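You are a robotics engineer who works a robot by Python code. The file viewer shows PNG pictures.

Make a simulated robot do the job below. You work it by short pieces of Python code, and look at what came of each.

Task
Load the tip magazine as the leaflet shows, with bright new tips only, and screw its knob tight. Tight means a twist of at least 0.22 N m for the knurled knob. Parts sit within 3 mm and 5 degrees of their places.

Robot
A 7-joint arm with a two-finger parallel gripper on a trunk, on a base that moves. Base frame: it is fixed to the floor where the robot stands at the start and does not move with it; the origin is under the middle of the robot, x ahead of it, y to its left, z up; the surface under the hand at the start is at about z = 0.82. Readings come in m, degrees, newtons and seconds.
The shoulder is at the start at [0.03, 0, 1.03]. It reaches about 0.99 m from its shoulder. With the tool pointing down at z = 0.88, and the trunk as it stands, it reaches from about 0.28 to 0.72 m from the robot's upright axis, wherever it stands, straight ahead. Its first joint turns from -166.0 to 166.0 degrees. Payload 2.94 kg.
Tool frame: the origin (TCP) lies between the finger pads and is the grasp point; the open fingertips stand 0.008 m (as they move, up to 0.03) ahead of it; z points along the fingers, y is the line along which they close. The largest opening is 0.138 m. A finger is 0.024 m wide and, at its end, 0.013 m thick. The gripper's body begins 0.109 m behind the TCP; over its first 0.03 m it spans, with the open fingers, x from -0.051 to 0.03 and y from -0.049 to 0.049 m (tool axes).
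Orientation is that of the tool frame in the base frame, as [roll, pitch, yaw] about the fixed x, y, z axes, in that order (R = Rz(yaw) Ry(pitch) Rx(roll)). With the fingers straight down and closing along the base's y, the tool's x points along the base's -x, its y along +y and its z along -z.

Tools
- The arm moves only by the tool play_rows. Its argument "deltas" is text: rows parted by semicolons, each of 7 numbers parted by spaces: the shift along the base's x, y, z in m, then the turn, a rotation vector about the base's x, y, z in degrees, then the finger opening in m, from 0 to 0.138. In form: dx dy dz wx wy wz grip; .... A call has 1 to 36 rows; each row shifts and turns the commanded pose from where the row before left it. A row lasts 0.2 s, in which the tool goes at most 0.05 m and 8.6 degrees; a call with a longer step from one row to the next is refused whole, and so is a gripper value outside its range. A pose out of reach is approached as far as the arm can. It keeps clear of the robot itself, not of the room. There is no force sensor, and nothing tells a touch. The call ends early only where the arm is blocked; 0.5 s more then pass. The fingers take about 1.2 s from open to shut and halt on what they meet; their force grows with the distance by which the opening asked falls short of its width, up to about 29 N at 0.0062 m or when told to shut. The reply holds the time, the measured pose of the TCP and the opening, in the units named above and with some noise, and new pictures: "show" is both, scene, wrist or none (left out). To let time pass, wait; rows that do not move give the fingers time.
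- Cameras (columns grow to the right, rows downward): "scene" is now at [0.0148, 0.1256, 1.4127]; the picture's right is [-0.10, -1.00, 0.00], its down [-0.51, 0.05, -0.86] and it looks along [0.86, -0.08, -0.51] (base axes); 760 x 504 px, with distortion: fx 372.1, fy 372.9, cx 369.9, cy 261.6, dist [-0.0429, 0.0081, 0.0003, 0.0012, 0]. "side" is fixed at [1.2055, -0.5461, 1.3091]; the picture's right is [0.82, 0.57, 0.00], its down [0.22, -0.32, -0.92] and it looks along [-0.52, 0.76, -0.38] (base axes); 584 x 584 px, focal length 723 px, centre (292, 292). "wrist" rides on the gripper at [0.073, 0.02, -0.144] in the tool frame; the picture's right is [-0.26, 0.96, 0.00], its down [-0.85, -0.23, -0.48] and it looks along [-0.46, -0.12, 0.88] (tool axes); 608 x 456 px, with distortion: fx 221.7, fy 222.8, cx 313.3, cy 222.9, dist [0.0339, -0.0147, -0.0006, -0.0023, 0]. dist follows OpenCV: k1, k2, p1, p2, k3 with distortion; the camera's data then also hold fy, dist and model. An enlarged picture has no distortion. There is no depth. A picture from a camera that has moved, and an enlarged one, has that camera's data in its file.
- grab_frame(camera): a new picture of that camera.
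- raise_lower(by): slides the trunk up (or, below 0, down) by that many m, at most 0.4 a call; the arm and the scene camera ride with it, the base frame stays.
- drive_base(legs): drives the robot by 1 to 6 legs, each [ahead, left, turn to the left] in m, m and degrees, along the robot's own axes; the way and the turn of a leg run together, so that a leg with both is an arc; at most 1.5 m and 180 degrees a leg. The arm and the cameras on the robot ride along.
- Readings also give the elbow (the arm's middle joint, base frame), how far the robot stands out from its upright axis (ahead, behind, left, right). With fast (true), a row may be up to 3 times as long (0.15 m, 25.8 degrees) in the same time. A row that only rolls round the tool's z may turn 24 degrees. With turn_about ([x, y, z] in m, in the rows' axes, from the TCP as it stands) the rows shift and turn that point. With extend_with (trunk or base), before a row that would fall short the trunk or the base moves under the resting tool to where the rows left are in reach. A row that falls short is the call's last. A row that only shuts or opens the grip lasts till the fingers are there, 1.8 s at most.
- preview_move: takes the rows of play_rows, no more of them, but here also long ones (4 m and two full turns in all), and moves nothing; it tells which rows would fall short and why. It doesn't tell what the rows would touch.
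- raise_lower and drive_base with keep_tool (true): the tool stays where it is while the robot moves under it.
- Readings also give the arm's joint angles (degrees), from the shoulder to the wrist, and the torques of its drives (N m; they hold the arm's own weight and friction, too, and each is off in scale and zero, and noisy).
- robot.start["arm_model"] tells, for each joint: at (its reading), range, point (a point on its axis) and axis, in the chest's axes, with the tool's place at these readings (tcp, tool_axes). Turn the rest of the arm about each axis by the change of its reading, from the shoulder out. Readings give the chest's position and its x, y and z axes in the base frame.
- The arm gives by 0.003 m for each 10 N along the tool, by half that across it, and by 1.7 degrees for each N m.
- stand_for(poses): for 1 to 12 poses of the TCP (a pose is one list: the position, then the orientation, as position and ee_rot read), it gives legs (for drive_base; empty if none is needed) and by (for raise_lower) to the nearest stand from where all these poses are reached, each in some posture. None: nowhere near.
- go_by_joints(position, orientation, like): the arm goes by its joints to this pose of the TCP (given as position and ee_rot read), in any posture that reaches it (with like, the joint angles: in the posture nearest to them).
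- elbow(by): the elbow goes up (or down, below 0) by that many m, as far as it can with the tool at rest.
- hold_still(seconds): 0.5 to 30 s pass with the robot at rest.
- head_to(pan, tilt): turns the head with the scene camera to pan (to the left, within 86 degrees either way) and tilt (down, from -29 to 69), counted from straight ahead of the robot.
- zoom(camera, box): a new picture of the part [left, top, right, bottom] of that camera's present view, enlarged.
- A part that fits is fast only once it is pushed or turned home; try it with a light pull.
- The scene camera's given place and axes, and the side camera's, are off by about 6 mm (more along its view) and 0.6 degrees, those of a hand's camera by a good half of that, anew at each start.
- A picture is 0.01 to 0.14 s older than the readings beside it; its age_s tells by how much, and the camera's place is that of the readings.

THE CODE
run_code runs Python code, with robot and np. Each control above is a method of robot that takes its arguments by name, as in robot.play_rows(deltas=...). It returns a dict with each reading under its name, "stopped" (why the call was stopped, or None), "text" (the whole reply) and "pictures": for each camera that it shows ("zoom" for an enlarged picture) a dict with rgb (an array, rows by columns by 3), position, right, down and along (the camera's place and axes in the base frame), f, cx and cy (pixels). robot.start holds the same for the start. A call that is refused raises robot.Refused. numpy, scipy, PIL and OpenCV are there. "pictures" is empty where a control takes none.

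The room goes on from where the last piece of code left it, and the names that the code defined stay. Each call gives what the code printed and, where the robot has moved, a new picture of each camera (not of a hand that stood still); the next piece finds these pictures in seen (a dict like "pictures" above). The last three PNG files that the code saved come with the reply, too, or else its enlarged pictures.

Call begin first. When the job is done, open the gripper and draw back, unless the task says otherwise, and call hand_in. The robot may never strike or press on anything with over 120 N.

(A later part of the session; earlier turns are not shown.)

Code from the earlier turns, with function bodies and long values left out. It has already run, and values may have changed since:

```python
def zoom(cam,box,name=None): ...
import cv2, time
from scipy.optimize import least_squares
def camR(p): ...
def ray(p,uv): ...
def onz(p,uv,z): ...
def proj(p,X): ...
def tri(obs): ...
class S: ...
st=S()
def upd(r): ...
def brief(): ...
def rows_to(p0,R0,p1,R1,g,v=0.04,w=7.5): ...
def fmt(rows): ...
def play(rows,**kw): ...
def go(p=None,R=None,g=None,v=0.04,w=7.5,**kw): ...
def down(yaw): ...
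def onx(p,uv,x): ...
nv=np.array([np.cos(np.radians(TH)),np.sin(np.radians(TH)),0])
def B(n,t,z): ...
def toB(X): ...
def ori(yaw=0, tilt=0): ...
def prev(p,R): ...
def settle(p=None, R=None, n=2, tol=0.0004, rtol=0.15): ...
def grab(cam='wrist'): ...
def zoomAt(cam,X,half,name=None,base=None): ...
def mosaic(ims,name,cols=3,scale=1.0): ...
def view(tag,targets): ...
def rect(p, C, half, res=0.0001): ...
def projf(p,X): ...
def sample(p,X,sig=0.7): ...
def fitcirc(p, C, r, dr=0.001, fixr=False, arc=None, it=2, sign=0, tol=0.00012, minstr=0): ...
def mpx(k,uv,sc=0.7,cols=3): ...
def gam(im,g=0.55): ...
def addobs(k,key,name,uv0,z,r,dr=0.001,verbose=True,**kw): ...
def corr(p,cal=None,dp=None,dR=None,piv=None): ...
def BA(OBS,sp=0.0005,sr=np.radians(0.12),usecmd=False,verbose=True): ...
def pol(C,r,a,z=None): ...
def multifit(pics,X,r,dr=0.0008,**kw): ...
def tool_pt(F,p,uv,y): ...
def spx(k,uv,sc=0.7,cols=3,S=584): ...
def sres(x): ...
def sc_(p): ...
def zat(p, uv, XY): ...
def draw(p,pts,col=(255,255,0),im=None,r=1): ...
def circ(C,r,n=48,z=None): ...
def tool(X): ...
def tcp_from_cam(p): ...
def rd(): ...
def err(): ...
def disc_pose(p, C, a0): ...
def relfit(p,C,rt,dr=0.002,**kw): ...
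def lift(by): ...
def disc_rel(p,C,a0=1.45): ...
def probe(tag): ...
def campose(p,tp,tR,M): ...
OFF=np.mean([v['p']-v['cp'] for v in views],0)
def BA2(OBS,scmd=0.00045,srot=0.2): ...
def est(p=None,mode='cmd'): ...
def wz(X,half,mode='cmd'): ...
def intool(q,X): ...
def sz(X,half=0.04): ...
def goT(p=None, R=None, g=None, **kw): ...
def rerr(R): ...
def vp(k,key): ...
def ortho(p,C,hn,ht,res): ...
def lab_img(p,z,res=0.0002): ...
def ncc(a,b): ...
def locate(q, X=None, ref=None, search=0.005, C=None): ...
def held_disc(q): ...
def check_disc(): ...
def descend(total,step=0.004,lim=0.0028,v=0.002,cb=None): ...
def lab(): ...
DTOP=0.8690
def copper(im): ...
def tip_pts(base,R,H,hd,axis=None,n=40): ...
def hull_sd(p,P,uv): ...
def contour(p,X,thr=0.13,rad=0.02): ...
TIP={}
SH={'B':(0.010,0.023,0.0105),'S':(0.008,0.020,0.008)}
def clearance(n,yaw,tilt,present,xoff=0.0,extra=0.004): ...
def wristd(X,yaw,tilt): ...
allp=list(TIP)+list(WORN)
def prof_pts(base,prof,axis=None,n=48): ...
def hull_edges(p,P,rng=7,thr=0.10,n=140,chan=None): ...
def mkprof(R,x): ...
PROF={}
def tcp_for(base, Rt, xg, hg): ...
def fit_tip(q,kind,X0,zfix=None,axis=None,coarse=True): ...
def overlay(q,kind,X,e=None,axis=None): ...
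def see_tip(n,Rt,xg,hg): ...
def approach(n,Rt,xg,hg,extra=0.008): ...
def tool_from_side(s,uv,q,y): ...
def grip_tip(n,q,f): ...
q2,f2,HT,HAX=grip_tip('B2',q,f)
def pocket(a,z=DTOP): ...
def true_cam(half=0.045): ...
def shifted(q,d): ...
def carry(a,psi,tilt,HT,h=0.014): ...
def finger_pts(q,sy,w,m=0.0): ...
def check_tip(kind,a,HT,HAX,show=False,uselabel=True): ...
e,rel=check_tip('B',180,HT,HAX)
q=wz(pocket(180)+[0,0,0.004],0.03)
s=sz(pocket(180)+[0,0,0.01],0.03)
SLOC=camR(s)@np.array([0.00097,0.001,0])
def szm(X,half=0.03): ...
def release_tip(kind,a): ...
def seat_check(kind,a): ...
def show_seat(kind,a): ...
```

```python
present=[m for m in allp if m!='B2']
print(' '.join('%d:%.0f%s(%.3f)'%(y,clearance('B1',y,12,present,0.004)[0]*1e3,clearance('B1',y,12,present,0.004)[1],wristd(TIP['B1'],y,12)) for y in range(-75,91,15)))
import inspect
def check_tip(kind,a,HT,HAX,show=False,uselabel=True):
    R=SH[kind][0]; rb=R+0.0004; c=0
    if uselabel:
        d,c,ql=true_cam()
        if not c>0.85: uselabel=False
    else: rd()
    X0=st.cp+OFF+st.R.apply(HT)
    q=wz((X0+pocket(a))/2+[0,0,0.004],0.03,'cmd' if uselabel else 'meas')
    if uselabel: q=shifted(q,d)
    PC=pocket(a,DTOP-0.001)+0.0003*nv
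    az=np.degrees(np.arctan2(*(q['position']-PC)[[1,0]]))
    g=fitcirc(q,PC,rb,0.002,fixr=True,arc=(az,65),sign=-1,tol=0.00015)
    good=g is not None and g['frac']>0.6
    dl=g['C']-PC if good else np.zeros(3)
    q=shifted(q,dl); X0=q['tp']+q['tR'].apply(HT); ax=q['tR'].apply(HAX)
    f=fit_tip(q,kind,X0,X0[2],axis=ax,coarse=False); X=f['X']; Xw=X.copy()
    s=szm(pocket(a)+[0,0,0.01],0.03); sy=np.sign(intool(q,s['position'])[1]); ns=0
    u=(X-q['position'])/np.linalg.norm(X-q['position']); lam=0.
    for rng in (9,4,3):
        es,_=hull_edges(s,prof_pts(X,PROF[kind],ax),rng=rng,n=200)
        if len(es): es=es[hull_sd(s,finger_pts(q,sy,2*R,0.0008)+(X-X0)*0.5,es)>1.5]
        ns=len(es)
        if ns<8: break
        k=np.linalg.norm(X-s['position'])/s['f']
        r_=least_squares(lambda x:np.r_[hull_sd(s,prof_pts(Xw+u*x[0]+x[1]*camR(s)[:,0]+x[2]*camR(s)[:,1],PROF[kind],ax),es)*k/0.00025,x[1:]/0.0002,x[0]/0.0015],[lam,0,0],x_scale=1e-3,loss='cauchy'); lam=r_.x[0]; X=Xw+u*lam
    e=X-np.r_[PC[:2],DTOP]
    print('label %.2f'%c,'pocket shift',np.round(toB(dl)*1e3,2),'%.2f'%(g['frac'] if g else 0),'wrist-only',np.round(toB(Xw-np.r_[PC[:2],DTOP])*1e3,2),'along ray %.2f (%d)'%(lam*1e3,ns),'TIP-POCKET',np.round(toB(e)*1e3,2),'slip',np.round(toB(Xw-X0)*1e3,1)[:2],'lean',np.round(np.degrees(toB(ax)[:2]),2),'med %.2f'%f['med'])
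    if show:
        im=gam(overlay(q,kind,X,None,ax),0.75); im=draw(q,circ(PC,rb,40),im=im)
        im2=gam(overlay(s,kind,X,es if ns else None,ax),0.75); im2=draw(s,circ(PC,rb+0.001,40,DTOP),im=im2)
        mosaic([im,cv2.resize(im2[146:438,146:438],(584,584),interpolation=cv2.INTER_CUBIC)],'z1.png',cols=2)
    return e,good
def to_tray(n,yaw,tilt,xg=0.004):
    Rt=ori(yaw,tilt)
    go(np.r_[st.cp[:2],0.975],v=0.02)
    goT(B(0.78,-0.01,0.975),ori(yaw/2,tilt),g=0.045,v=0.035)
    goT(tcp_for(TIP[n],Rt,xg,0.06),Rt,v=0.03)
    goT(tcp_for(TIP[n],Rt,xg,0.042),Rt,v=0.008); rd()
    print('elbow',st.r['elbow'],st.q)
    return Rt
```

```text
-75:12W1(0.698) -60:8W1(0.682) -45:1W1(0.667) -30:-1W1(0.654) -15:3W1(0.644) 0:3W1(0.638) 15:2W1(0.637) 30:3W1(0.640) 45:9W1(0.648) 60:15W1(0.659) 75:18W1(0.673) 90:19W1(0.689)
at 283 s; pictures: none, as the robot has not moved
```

```python
Rt=to_tray('B1',60,12)
q,f,dlt=approach('B1',Rt,0.004,0.008)
s=sz(TIP['B1']+[0,0,0.015],0.03)
mosaic([overlay(q,'B',f['X'],f['e']),s],'z1.png',cols=2)
```

```text
elbow [0.6214, 0.0585, 1.1294] [ 18.3  73.3  81.1  51.9 -65.8  82.6 -26.8]
B1 [0.9358 0.0321 0.8225] med 0.09 n 140 free z 0.8215 need [ 0.9  -0.1  -1.27] true-cmd [-1.5  1.3  1.3] rot [ 0.22  0.17 -0.06]
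B1 [0.9363 0.032  0.8225] med 0.11 n 136 free z 0.8214 need [-0.27 -0.11  1.22] true-cmd [-0.8  1.4  0. ] rot [ 0.22  0.17 -0.06]
B1 [0.936  0.0317 0.8225] med 0.12 n 133 free z 0.8204 need [-1.36  0.32  1.26] true-cmd [ 0.2  0.7 -0.6] rot [ 0.22  0.17 -0.06]
at 296 s; pictures: scene, wrist, side, z1.png
```

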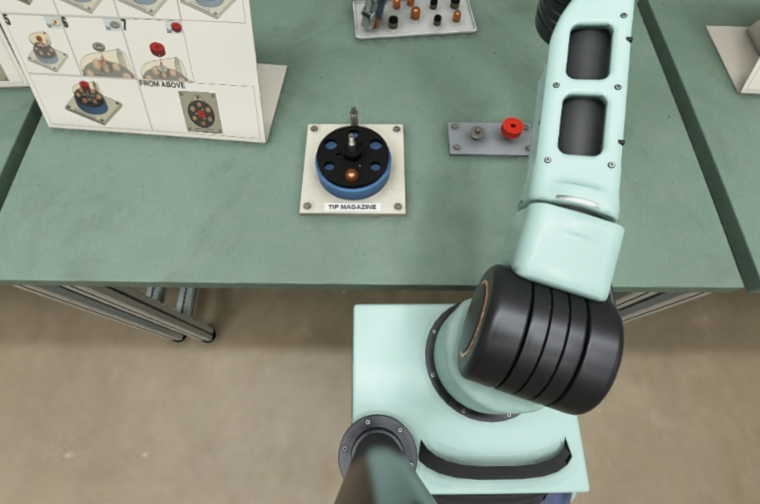

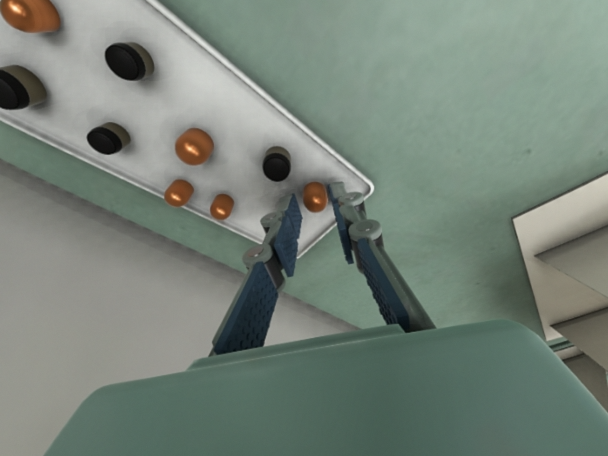

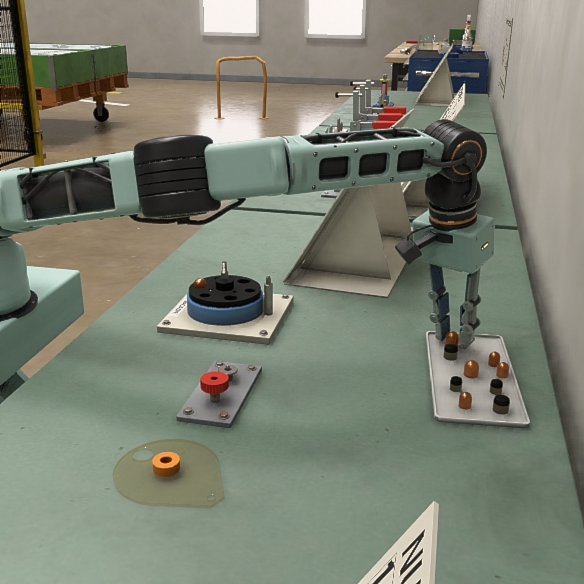

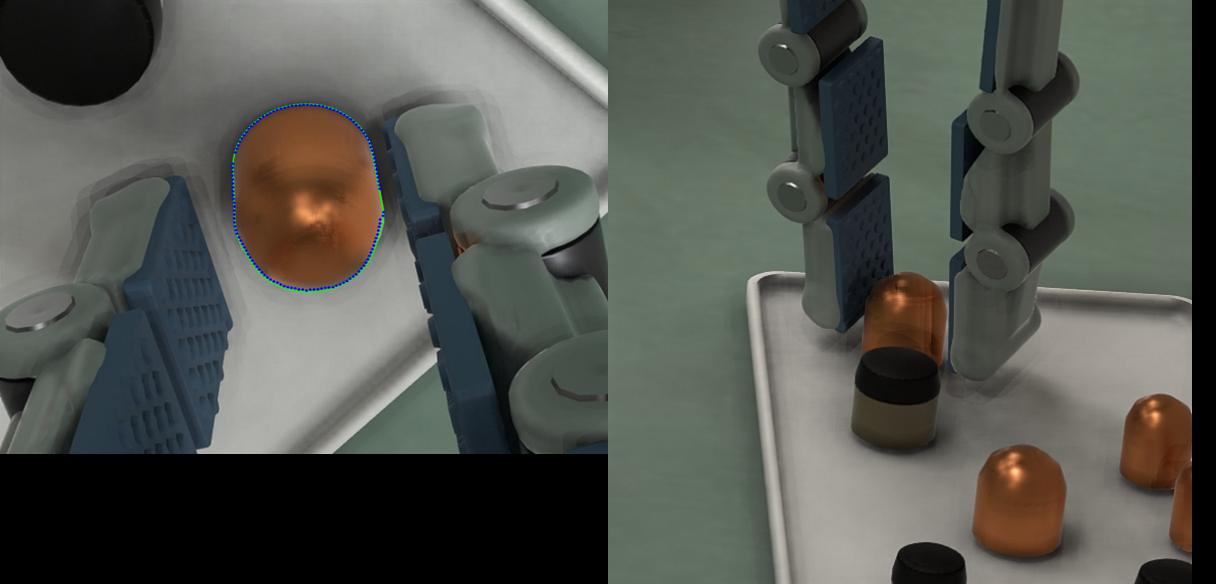

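```python
def center(n,Rt,q,f,dlt,xg=0.004,hg=0.008):
    for i in range(2):
        dy=q['tR'].inv().apply(dlt)
        if abs(dy[1])<0.0006 and abs(dlt[2])<0.0011 and abs(dy[0])<0.0015: break
        go(st.cp+dlt*[1,1,0.7]); q,f,dlt=see_tip(n,Rt,xg,hg)
    return q,f,dlt
def elbow_up(by=0.15):
    r=upd(robot.elbow(by=by)); print('elbow',r['elbow'],r['stopped'],err()[0])
q,f,dlt=center('B1',Rt,q,f,dlt)
q2,f2,HT,HAX=grip_tip('B1',q,f)
elbow_up()
Rp=carry(60,60,12,HT); brief(); print(st.r['elbow'])
e,good=check_tip('B',60,HT,HAX)
go(st.cp-np.r_[e[:2],0.003],v=0.002)
e,good=check_tip('B',60,HT,HAX,True)
```

```text
B1 [0.9363 0.0324 0.8225] med 0.12 n 135 free z 0.8207 need [ 0.47 -0.3   0.02] true-cmd [ 0.   1.7 -0.2] rot [ 0.22  0.17 -0.06]
w 0.0196 0.0196 before [ 5.7041 -0.5789 36.7967] after [ 5.6616 -0.4981 36.8062] 0.08458531850377646 109
elbow [0.5642, 0.1247, 1.2125] None [0.5 1.7 0.4]
t 311.2 pos [0.5092, 0.3193, 0.9203] rot [179.9, 12.0, -97.6] w 0.0196 q [46.0, 15.7, 80.7, 126.7, -15.2, 40.8, -16.0] stopped None
[0.3868, -0.0117, 1.3775]
label 0.97 pocket shift [0.3  0.49 0.  ] 1.03 wrist-only [-2.12  1.58 14.87] along ray -0.03 (113) TIP-POCKET [-2.13  1.56 14.89] slip [-0.3 -0.1] lean [0.09 0.15] med 0.11
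label 0.96 pocket shift [0.26 0.56 0.  ] 1.03 wrist-only [ 1.06  0.54 11.84] along ray -0.15 (115) TIP-POCKET [ 1.01  0.48 11.97] slip [-0.1 -0.1] lean [0.15 0.11] med 0.09
at 313 s; pictures: scene, wrist, side, z1.png
```

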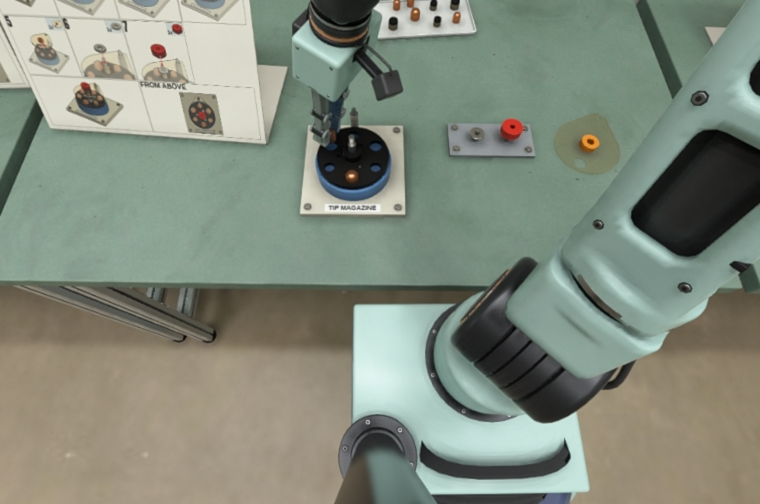

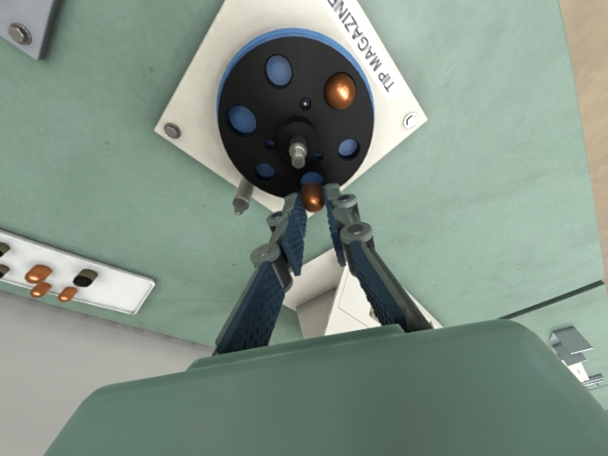

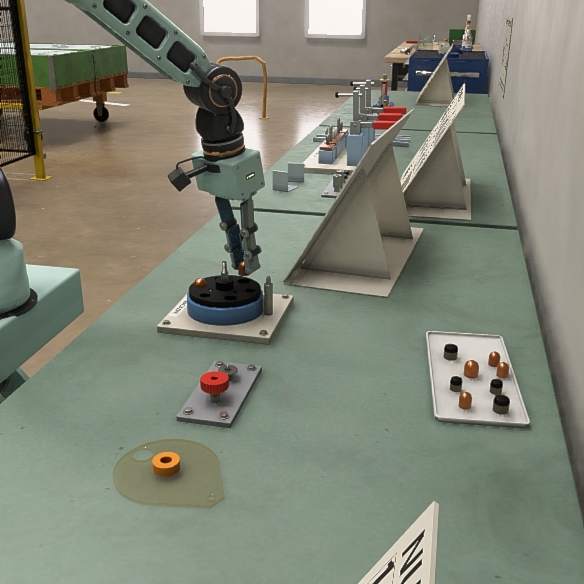

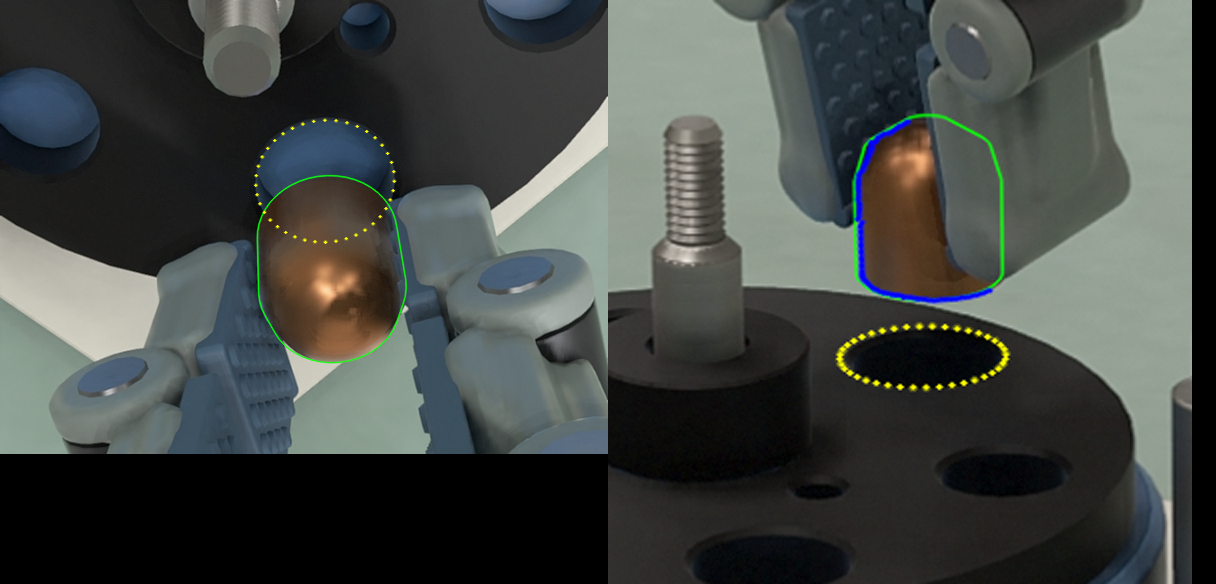

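```python
def insert_tip(kind,a,HT,HAX,e):
    for i in range(5):
        dz=min(0.003,max(0.0008,e[2]-0.0055))
        go(st.cp-np.r_[0.8*e[:2],dz],v=0.002); e,good=check_tip(kind,a,HT,HAX,True)
        if np.linalg.norm(e[:2])<0.00055 and e[2]<0.0095: break
    if np.linalg.norm(e[:2])>0.0008 or not good: print('NOT ALIGNED'); return False
    ch=(st.R.apply([0.0105,0,0.0283])-st.R.apply(HT))[2]; depth=min(0.006,ch-0.0018)
    d0,c,_=true_cam(); use=c>0.85; l0=-d0[2] if use else (st.p-st.cp-OFF)[2]
    tot=e[2]+depth; n=int(np.ceil(tot/0.003)); print('corner %.4f depth %.4f'%(ch,depth))
    for i in range(n):
        go(st.cp+np.r_[-0.5*e[:2]*(i==0),-tot/n],v=0.002)
        if use: d,c,_=true_cam(); lag=-d[2]-l0; lat=np.round(toB(d0-d)[:2]*1e3,1)
        else: rd(); lag=(st.p-st.cp-OFF)[2]-l0; lat=None
        h=e[2]-tot*(i+1)/n+lag; print(' h %.1f lag %.1f'%(h*1e3,lag*1e3),lat,st.tau[:6])
        if lag>0.0025: break
    return h<-0.0028
ok=insert_tip('B',60,HT,HAX,e); print(ok)
if ok: release_tip('B',60); show_seat('B',60)
```

```text
label 0.97 pocket shift [0.27 0.69 0.  ] 1.02 wrist-only [-0.02 -0.41  8.67] along ray 0.28 (99) TIP-POCKET [ 0.08 -0.29  8.44] slip [-0.1 -0. ] lean [0.09 0.17] med 0.07
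corner 0.0073 depth 0.0055
 h 5.7 lag 0.1 [ 0.1 -0.3] [-1.57 -6.31  2.89 -7.22  0.02 -0.33]
 h 2.4 lag -0.4 [0.  0.1] [-1.24 -6.49  2.83 -7.13  0.03 -0.37]
 h 0.7 lag 0.7 [0.1 0. ] [-1.6  -6.36  3.02 -7.35  0.02 -0.37]
 h -2.5 lag 0.2 [ 0.3 -0.1] [-1.25 -7.1   3.41 -7.05  0.02 -0.34]
 h -5.5 lag 0.0 [-0.3  0.1] [-1.25 -6.83  2.86 -6.93 -0.01 -0.44]
True
seat 60 base z 0.8583 side offset 1.36 82 med 0.18
at 324 s; pictures: scene, wrist, side, z1.png, z2.png
```

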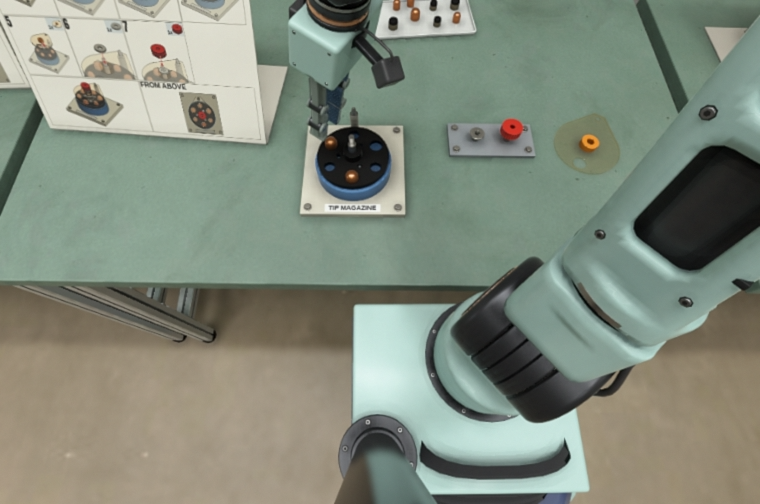

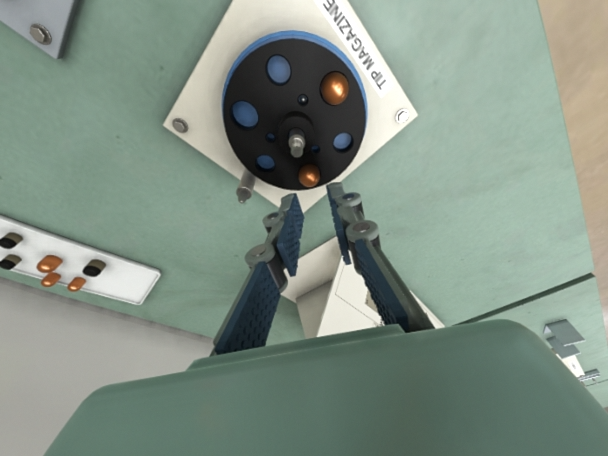

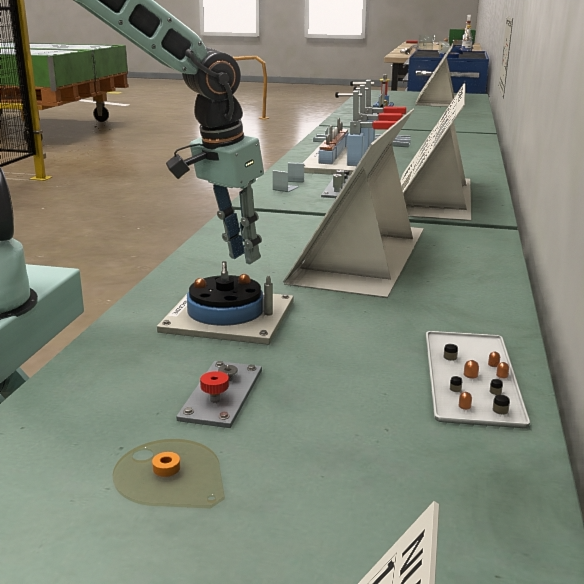

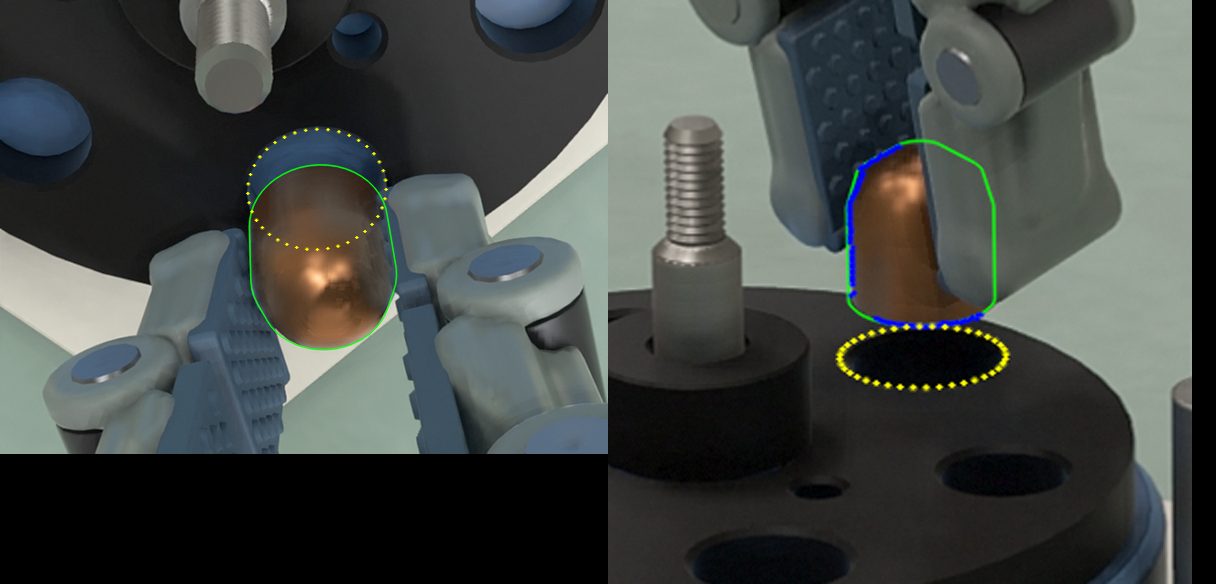

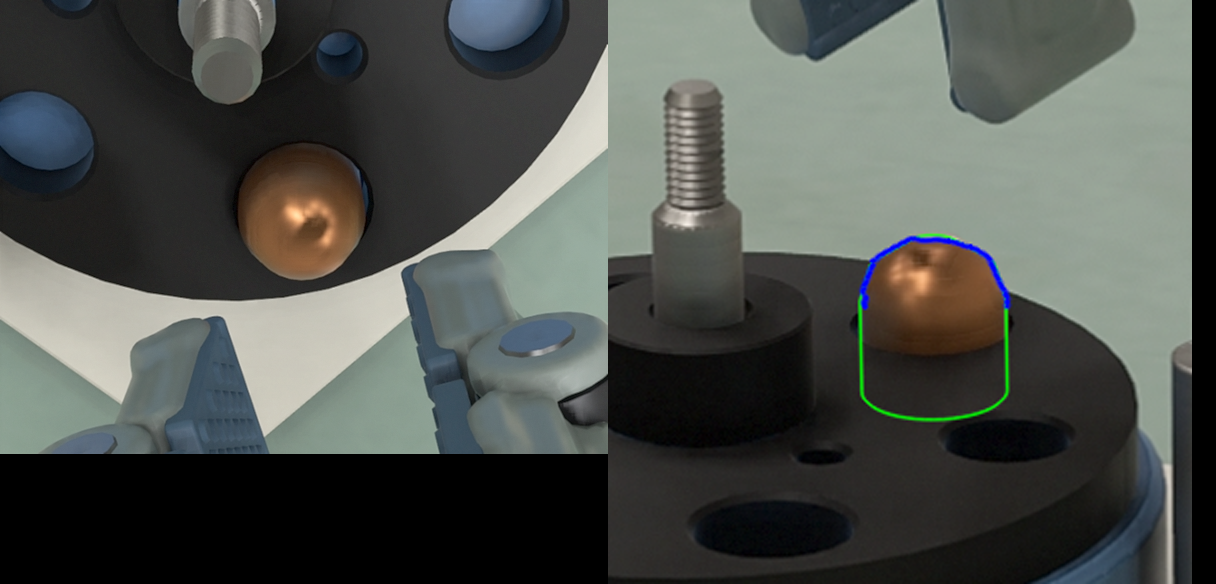

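```python
present=[m for m in allp if m not in('B2','B1')]
print(' '.join('%d:%.0f%s(%.3f)'%(y,clearance('B3',y,12,present,0.004)[0]*1e3,clearance('B3',y,12,present,0.004)[1],wristd(TIP['B3'],y,12)) for y in range(-45,61,15)))
Rt=to_tray('B3',-22,12); elbow_up()
q,f,dlt=approach('B3',Rt,0.004,0.008)
q,f,dlt=center('B3',Rt,q,f,dlt)
mosaic([overlay(q,'B',f['X'],f['e']),sz(TIP['B3']+[0,0,0.015],0.03)],'z3.png',cols=2)
q2,f2,HT,HAX=grip_tip('B3',q,f)
assert 0.018<st.w<0.021
Rp=carry(300,-60,12,HT); brief(); print(st.r['elbow'])
e,good=check_tip('B',300,HT,HAX,True)
```

```text
-45:5S2(0.674) -30:9S2(0.663) -15:12S3(0.655) 0:10W3(0.651) 15:10W3(0.652) 30:13W3(0.658) 45:12S2(0.667) 60:6S2(0.680)
elbow [0.5847, 0.0943, 1.1992] [  8.7  57.3  35.9  51.7 -38.6  69.6  44.1]
elbow [0.5647, 0.1335, 1.2152] None [ 1.4  2.2 -0.1]
B3 [ 0.9641 -0.0575  0.8225] med 0.09 n 140 free z 0.8212 need [-0.68 -1.73 -1.72] true-cmd [1.  1.9 1.7] rot [ 0.1   0.   -0.08]
B3 [ 0.9627 -0.0577  0.8225] med 0.13 n 140 free z 0.8204 need [0.61 0.52 1.16] true-cmd [-1.   1.2  0.6] rot [ 0.1   0.   -0.08]
B3 [ 0.9636 -0.057   0.8225] med 0.10 n 134 free z 0.8213 need [ 0.02  0.22 -0.05] true-cmd [0.1 1.8 1.2] rot [ 0.1   0.   -0.08]
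w 0.0196 0.0196 before [ 5.7383  0.1934 36.856 ] after [ 5.7167 -0.4164 36.8597] 0.07829895477236362 103
t 350.0 pos [0.5348, 0.2548, 0.9197] rot [180.0, 12.0, 142.5] w 0.0196 q [6.4, 7.3, 40.1, 124.2, -21.2, 53.0, 107.2] stopped None
[0.3442, 0.0403, 1.3827]
label 0.95 pocket shift [ 0.44 -1.1   0.  ] 1.08 wrist-only [-1.18  3.85 14.12] along ray -0.51 (131) TIP-POCKET [-1.27  4.1  14.54] slip [-0.   0.4] lean [0.02 0.12] med 0.11
at 351 s; pictures: scene, wrist, side, z3.png, z1.png
```

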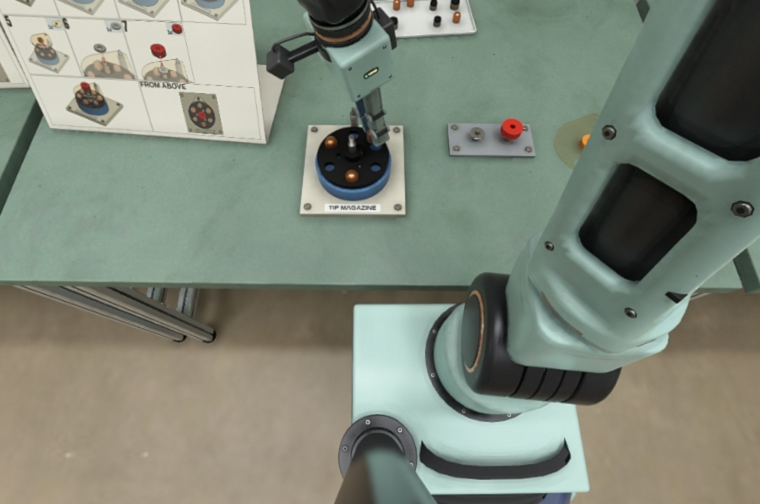

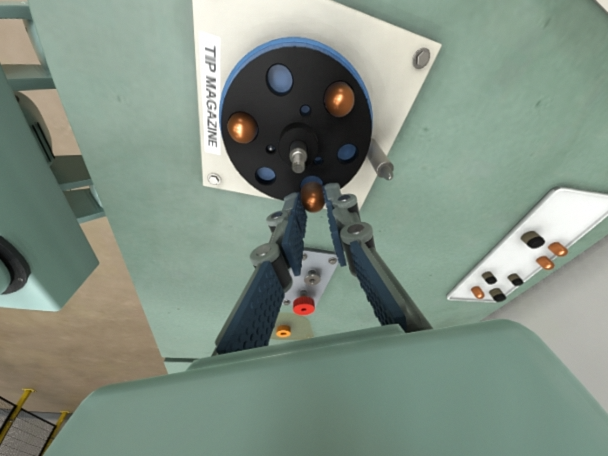

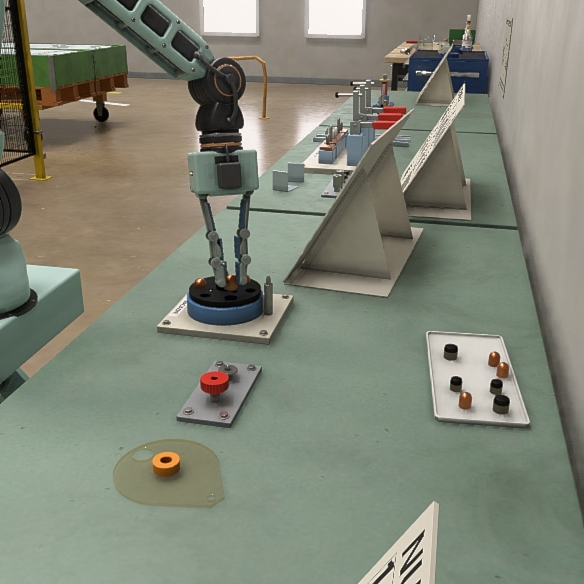

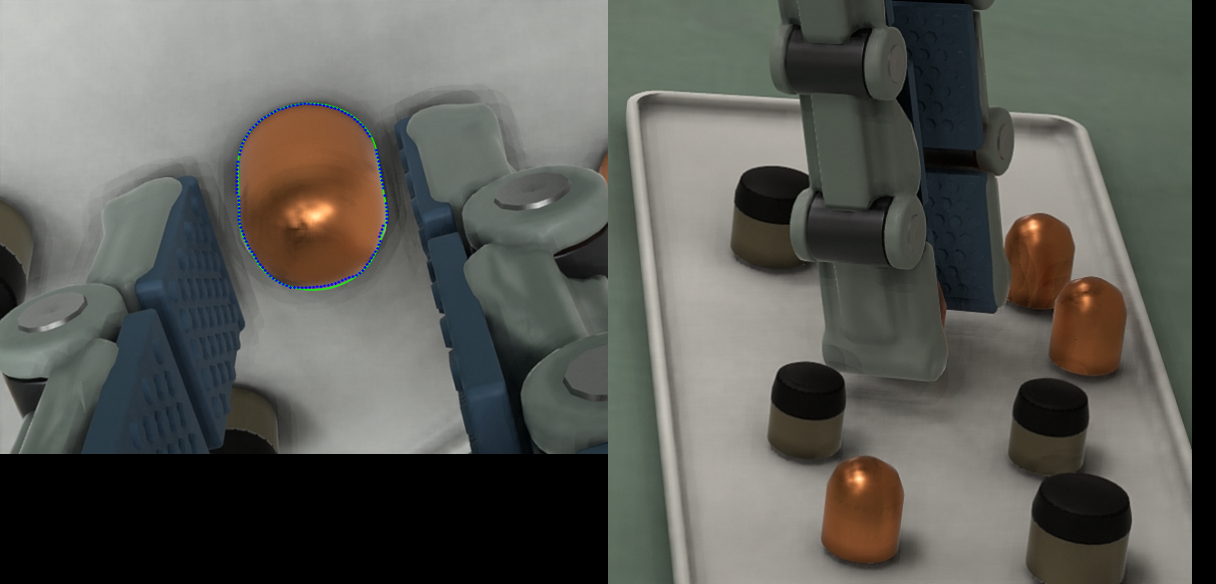

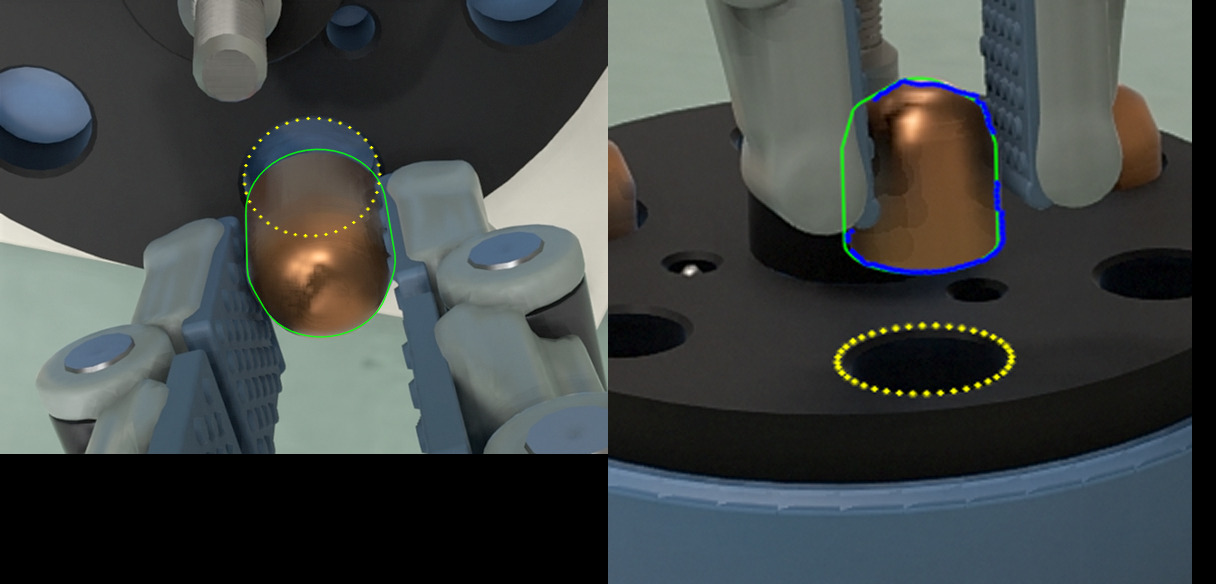

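```python
ok=insert_tip('B',300,HT,HAX,e); print(ok)
if ok: release_tip('B',300); show_seat('B',300)
```

```text
label 0.94 pocket shift [ 0.32 -1.24  0.  ] 0.94 wrist-only [-0.04  1.49 12.55] along ray -0.32 (121) TIP-POCKET [-0.1   1.65 12.82] slip [-0.   0.5] lean [-0.03  0.14] med 0.14
label 0.93 pocket shift [ 0.35 -1.28  0.  ] 1.03 wrist-only [ 0.01 -0.85  9.69] along ray -0.42 (121) TIP-POCKET [-0.06 -0.63 10.05] slip [-0.1  0.1] lean [-0.03  0.16] med 0.11
label 0.91 pocket shift [ 0.29 -1.34  0.  ] 1.08 wrist-only [ 0.03 -0.01  5.58] along ray -0.49 (119) TIP-POCKET [-0.06  0.24  5.99] slip [-0.1 -0. ] lean [-0.02  0.18] med 0.08
corner 0.0074 depth 0.0056
 h 3.5 lag 0.4 [0.1 0. ] [-1.02 -9.32  1.05 -7.12 -0.32  0.15]
 h 0.9 lag 0.7 [-0.2 -1.1] [-1.19 -9.91  1.62 -7.55 -0.29  0.14]
 h -2.1 lag 0.6 [-0.  -0.8] [-1.31 -9.94  1.46 -6.82 -0.3   0.23]
 h -4.9 lag 0.7 [ 0.2 -1.1] [ -0.35 -10.27   0.84  -6.77  -0.66   0.6 ]
True
seat 300 base z 0.8588 side offset 0.25 56 med 0.09
at 363 s; pictures: scene, wrist, side, z1.png, z2.png
```

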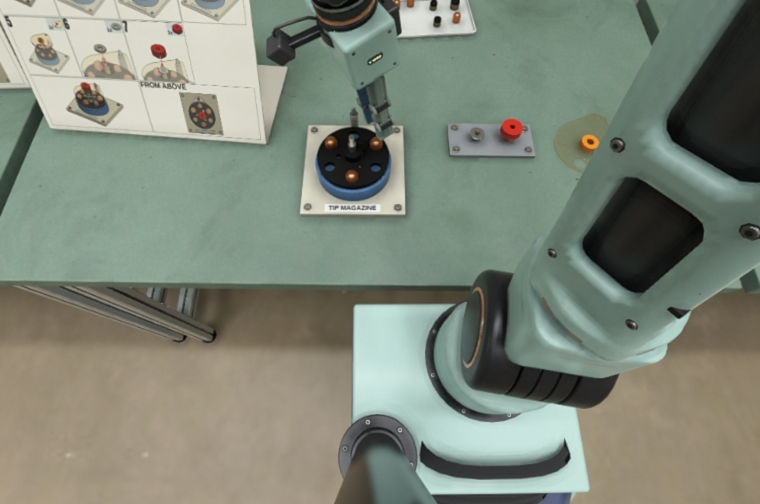

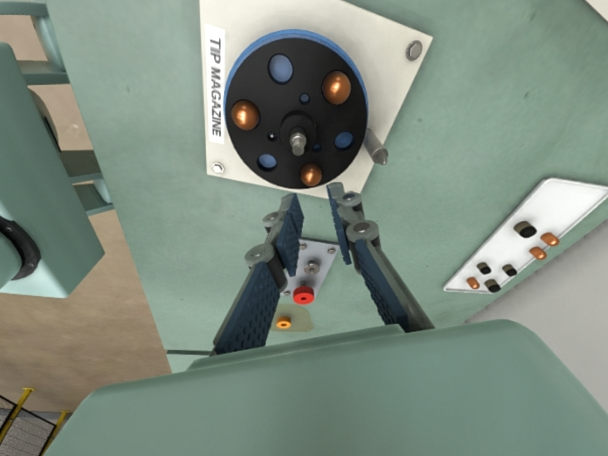

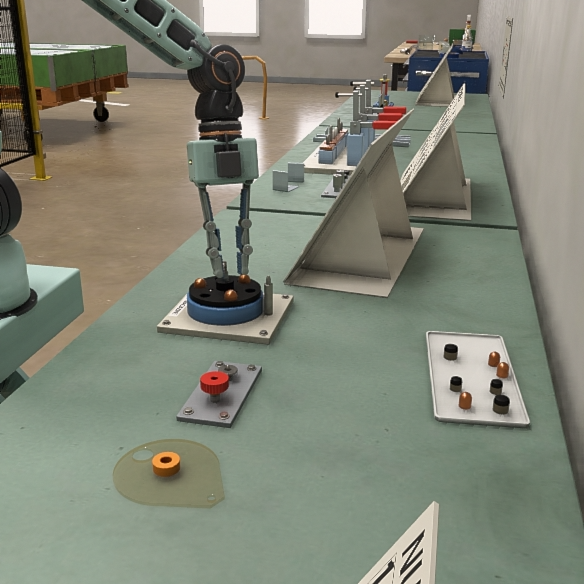

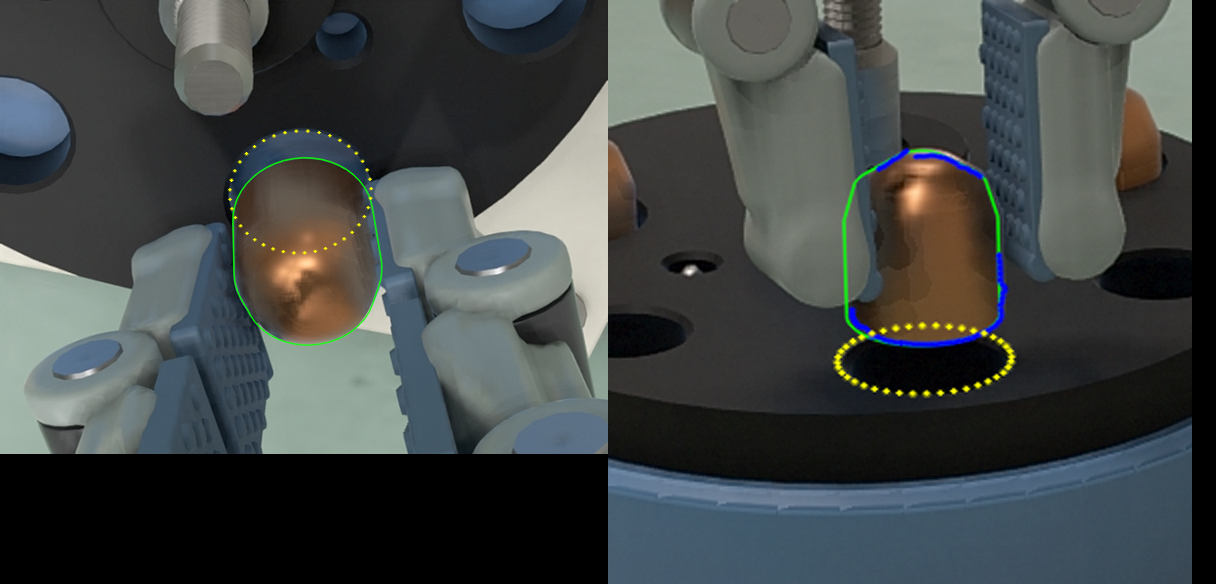

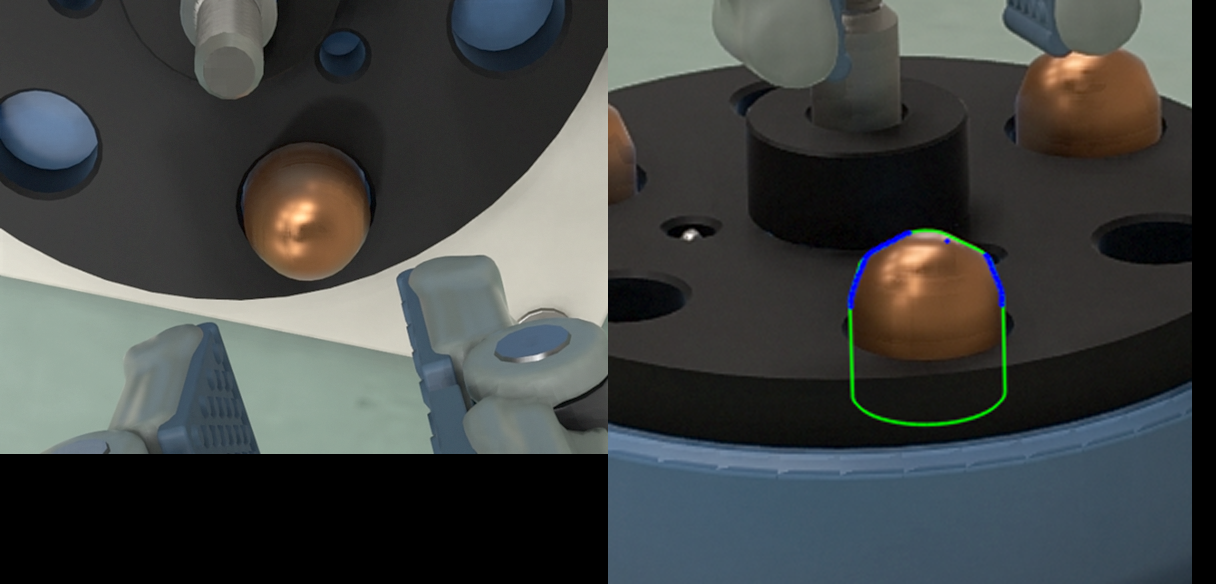

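```python
OFF=OFF+B(-0.0002,0.0015,0.0006)
present=[m for m in allp if m[0]!='B']
print(' '.join('%d:%.0f%s(%.3f)'%(y,clearance('S1',y,9,present,0.004)[0]*1e3,clearance('S1',y,9,present,0.004)[1],wristd(TIP['S1'],y,9)) for y in range(-45,61,15)))
Rt=to_tray('S1',22,9); elbow_up()
q,f,dlt=approach('S1',Rt,0.004,0.007)
q,f,dlt=center('S1',Rt,q,f,dlt,hg=0.007)
mosaic([overlay(q,'S',f['X'],f['e']),sz(TIP['S1']+[0,0,0.015],0.03)],'z3.png',cols=2)
```

```text
-45:3W4(0.670) -30:9W4(0.663) -15:10W2(0.659) 0:10W2(0.658) 15:11W2(0.660) 30:10W2(0.666) 45:5W4(0.674) 60:2W4(0.684)
elbow [0.6039, 0.0254, 1.1891] [ 22.1  59.9  44.2  50.  -35.6  72.3 -11.4]
elbow [0.5814, 0.0821, 1.2141] None [-0.3  2.9  2. ]
S1 [ 0.9552 -0.1421  0.8225] med 0.09 n 140 free z 0.8208 need [-0.31  1.26 -1.89] true-cmd [-0.   1.2  1.9] rot [ 0.35  0.06 -0.05]
S1 [ 0.954  -0.142   0.8225] med 0.06 n 140 free z 0.8207 need [ 0.2  -0.22  1.56] true-cmd [-1.5  1.6  0.3] rot [ 0.35  0.06 -0.05]
S1 [ 0.9549 -0.1422  0.8225] med 0.08 n 134 free z 0.8212 need [ 0.88 -0.48  0.65] true-cmd [-1.4  1.8  0.5] rot [ 0.35  0.06 -0.05]
S1 [ 0.9547 -0.142   0.8225] med 0.08 n 130 free z 0.8220 need [-0.28 -0.02 -0.13] true-cmd [-1.3  2.   0.8] rot [ 0.28  0.14 -0.05]
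at 379 s; pictures: scene, wrist, side, z3.png
```

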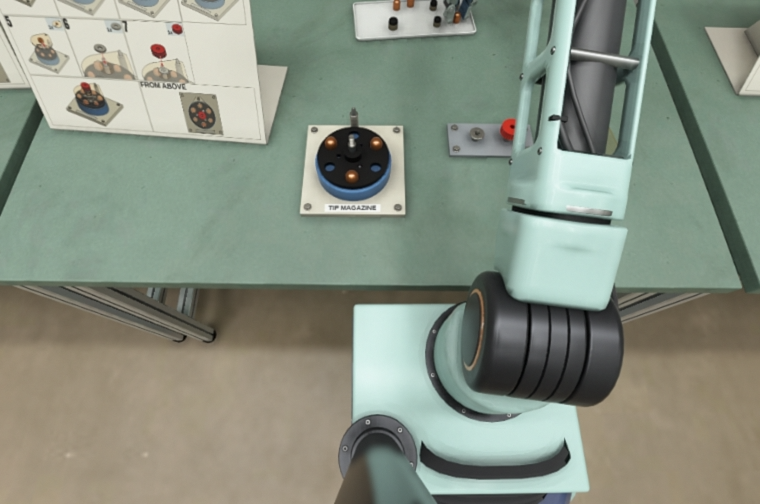

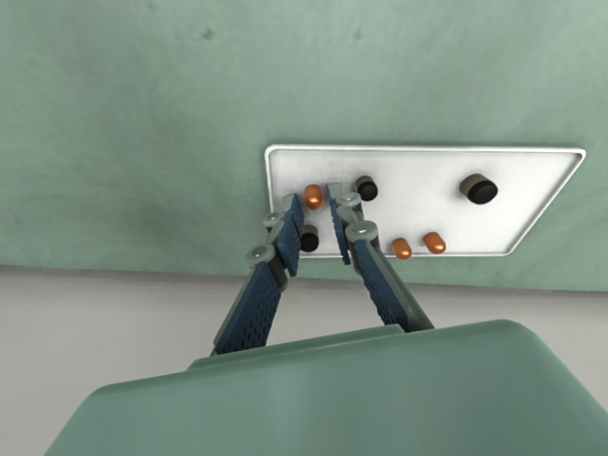

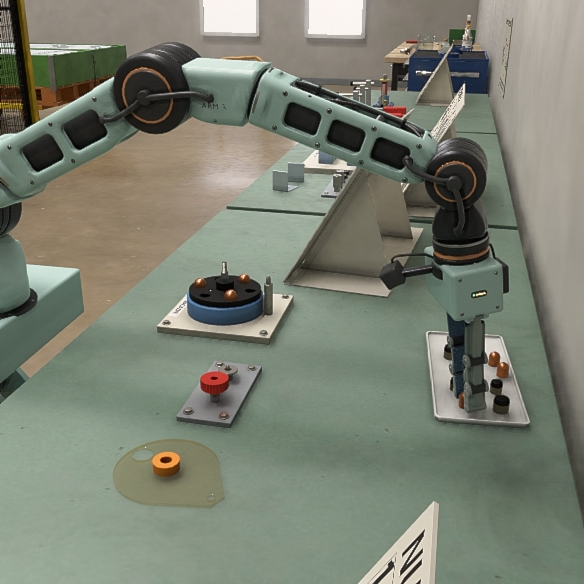

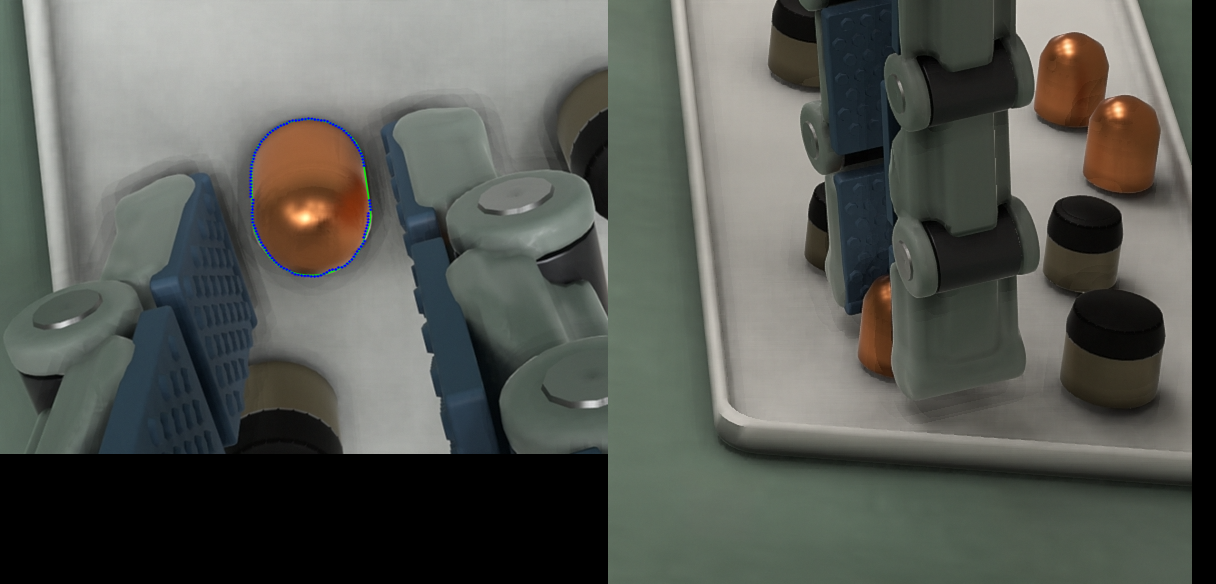

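```python
def resync():
    global OFF
    rd(); p=grab('wrist'); tp,_=est(p,'meas'); OFF=tp-st.cp; print('OFF',np.round(toB(OFF)*1e3,1))
q2,f2,HT,HAX=grip_tip('S1',q,f)
assert 0.014<st.w<0.017
resync()
print(prev(pocket(240,0.94)-ori(60,9).apply(HT),ori(60,9)),prev(pocket(240,0.865)-ori(60,9).apply(HT),ori(60,9)))
Rp=carry(240,60,9,HT,h=0.016); brief(); print(st.r['elbow'])
e,good=check_tip('S',240,HT,HAX,True)
```

```text
w 0.0161 0.0161 before [ 5.3887  0.0559 35.9965] after [ 5.2945 -0.4537 36.0096] 0.04766945039988321 103
OFF [-1.5  1.1  0.9]
every row is in reach every row is in reach
t 392.7 pos [0.498, 0.2371, 0.9238] rot [179.9, 8.8, -97.5] w 0.0161 q [79.8, 19.9, 109.6, 135.3, -20.1, 45.6, -16.5] stopped None
[0.3682, -0.0781, 1.3742]
label 0.98 pocket shift [0.59 0.54 0.  ] 1.03 wrist-only [-0.92  1.4  17.32] along ray -1.70 (50) TIP-POCKET [-1.48  0.77 18.8 ] slip [-0.  -0.1] lean [0.07 0.34] med 0.06
at 393 s; pictures: scene, wrist, side, z1.png
```

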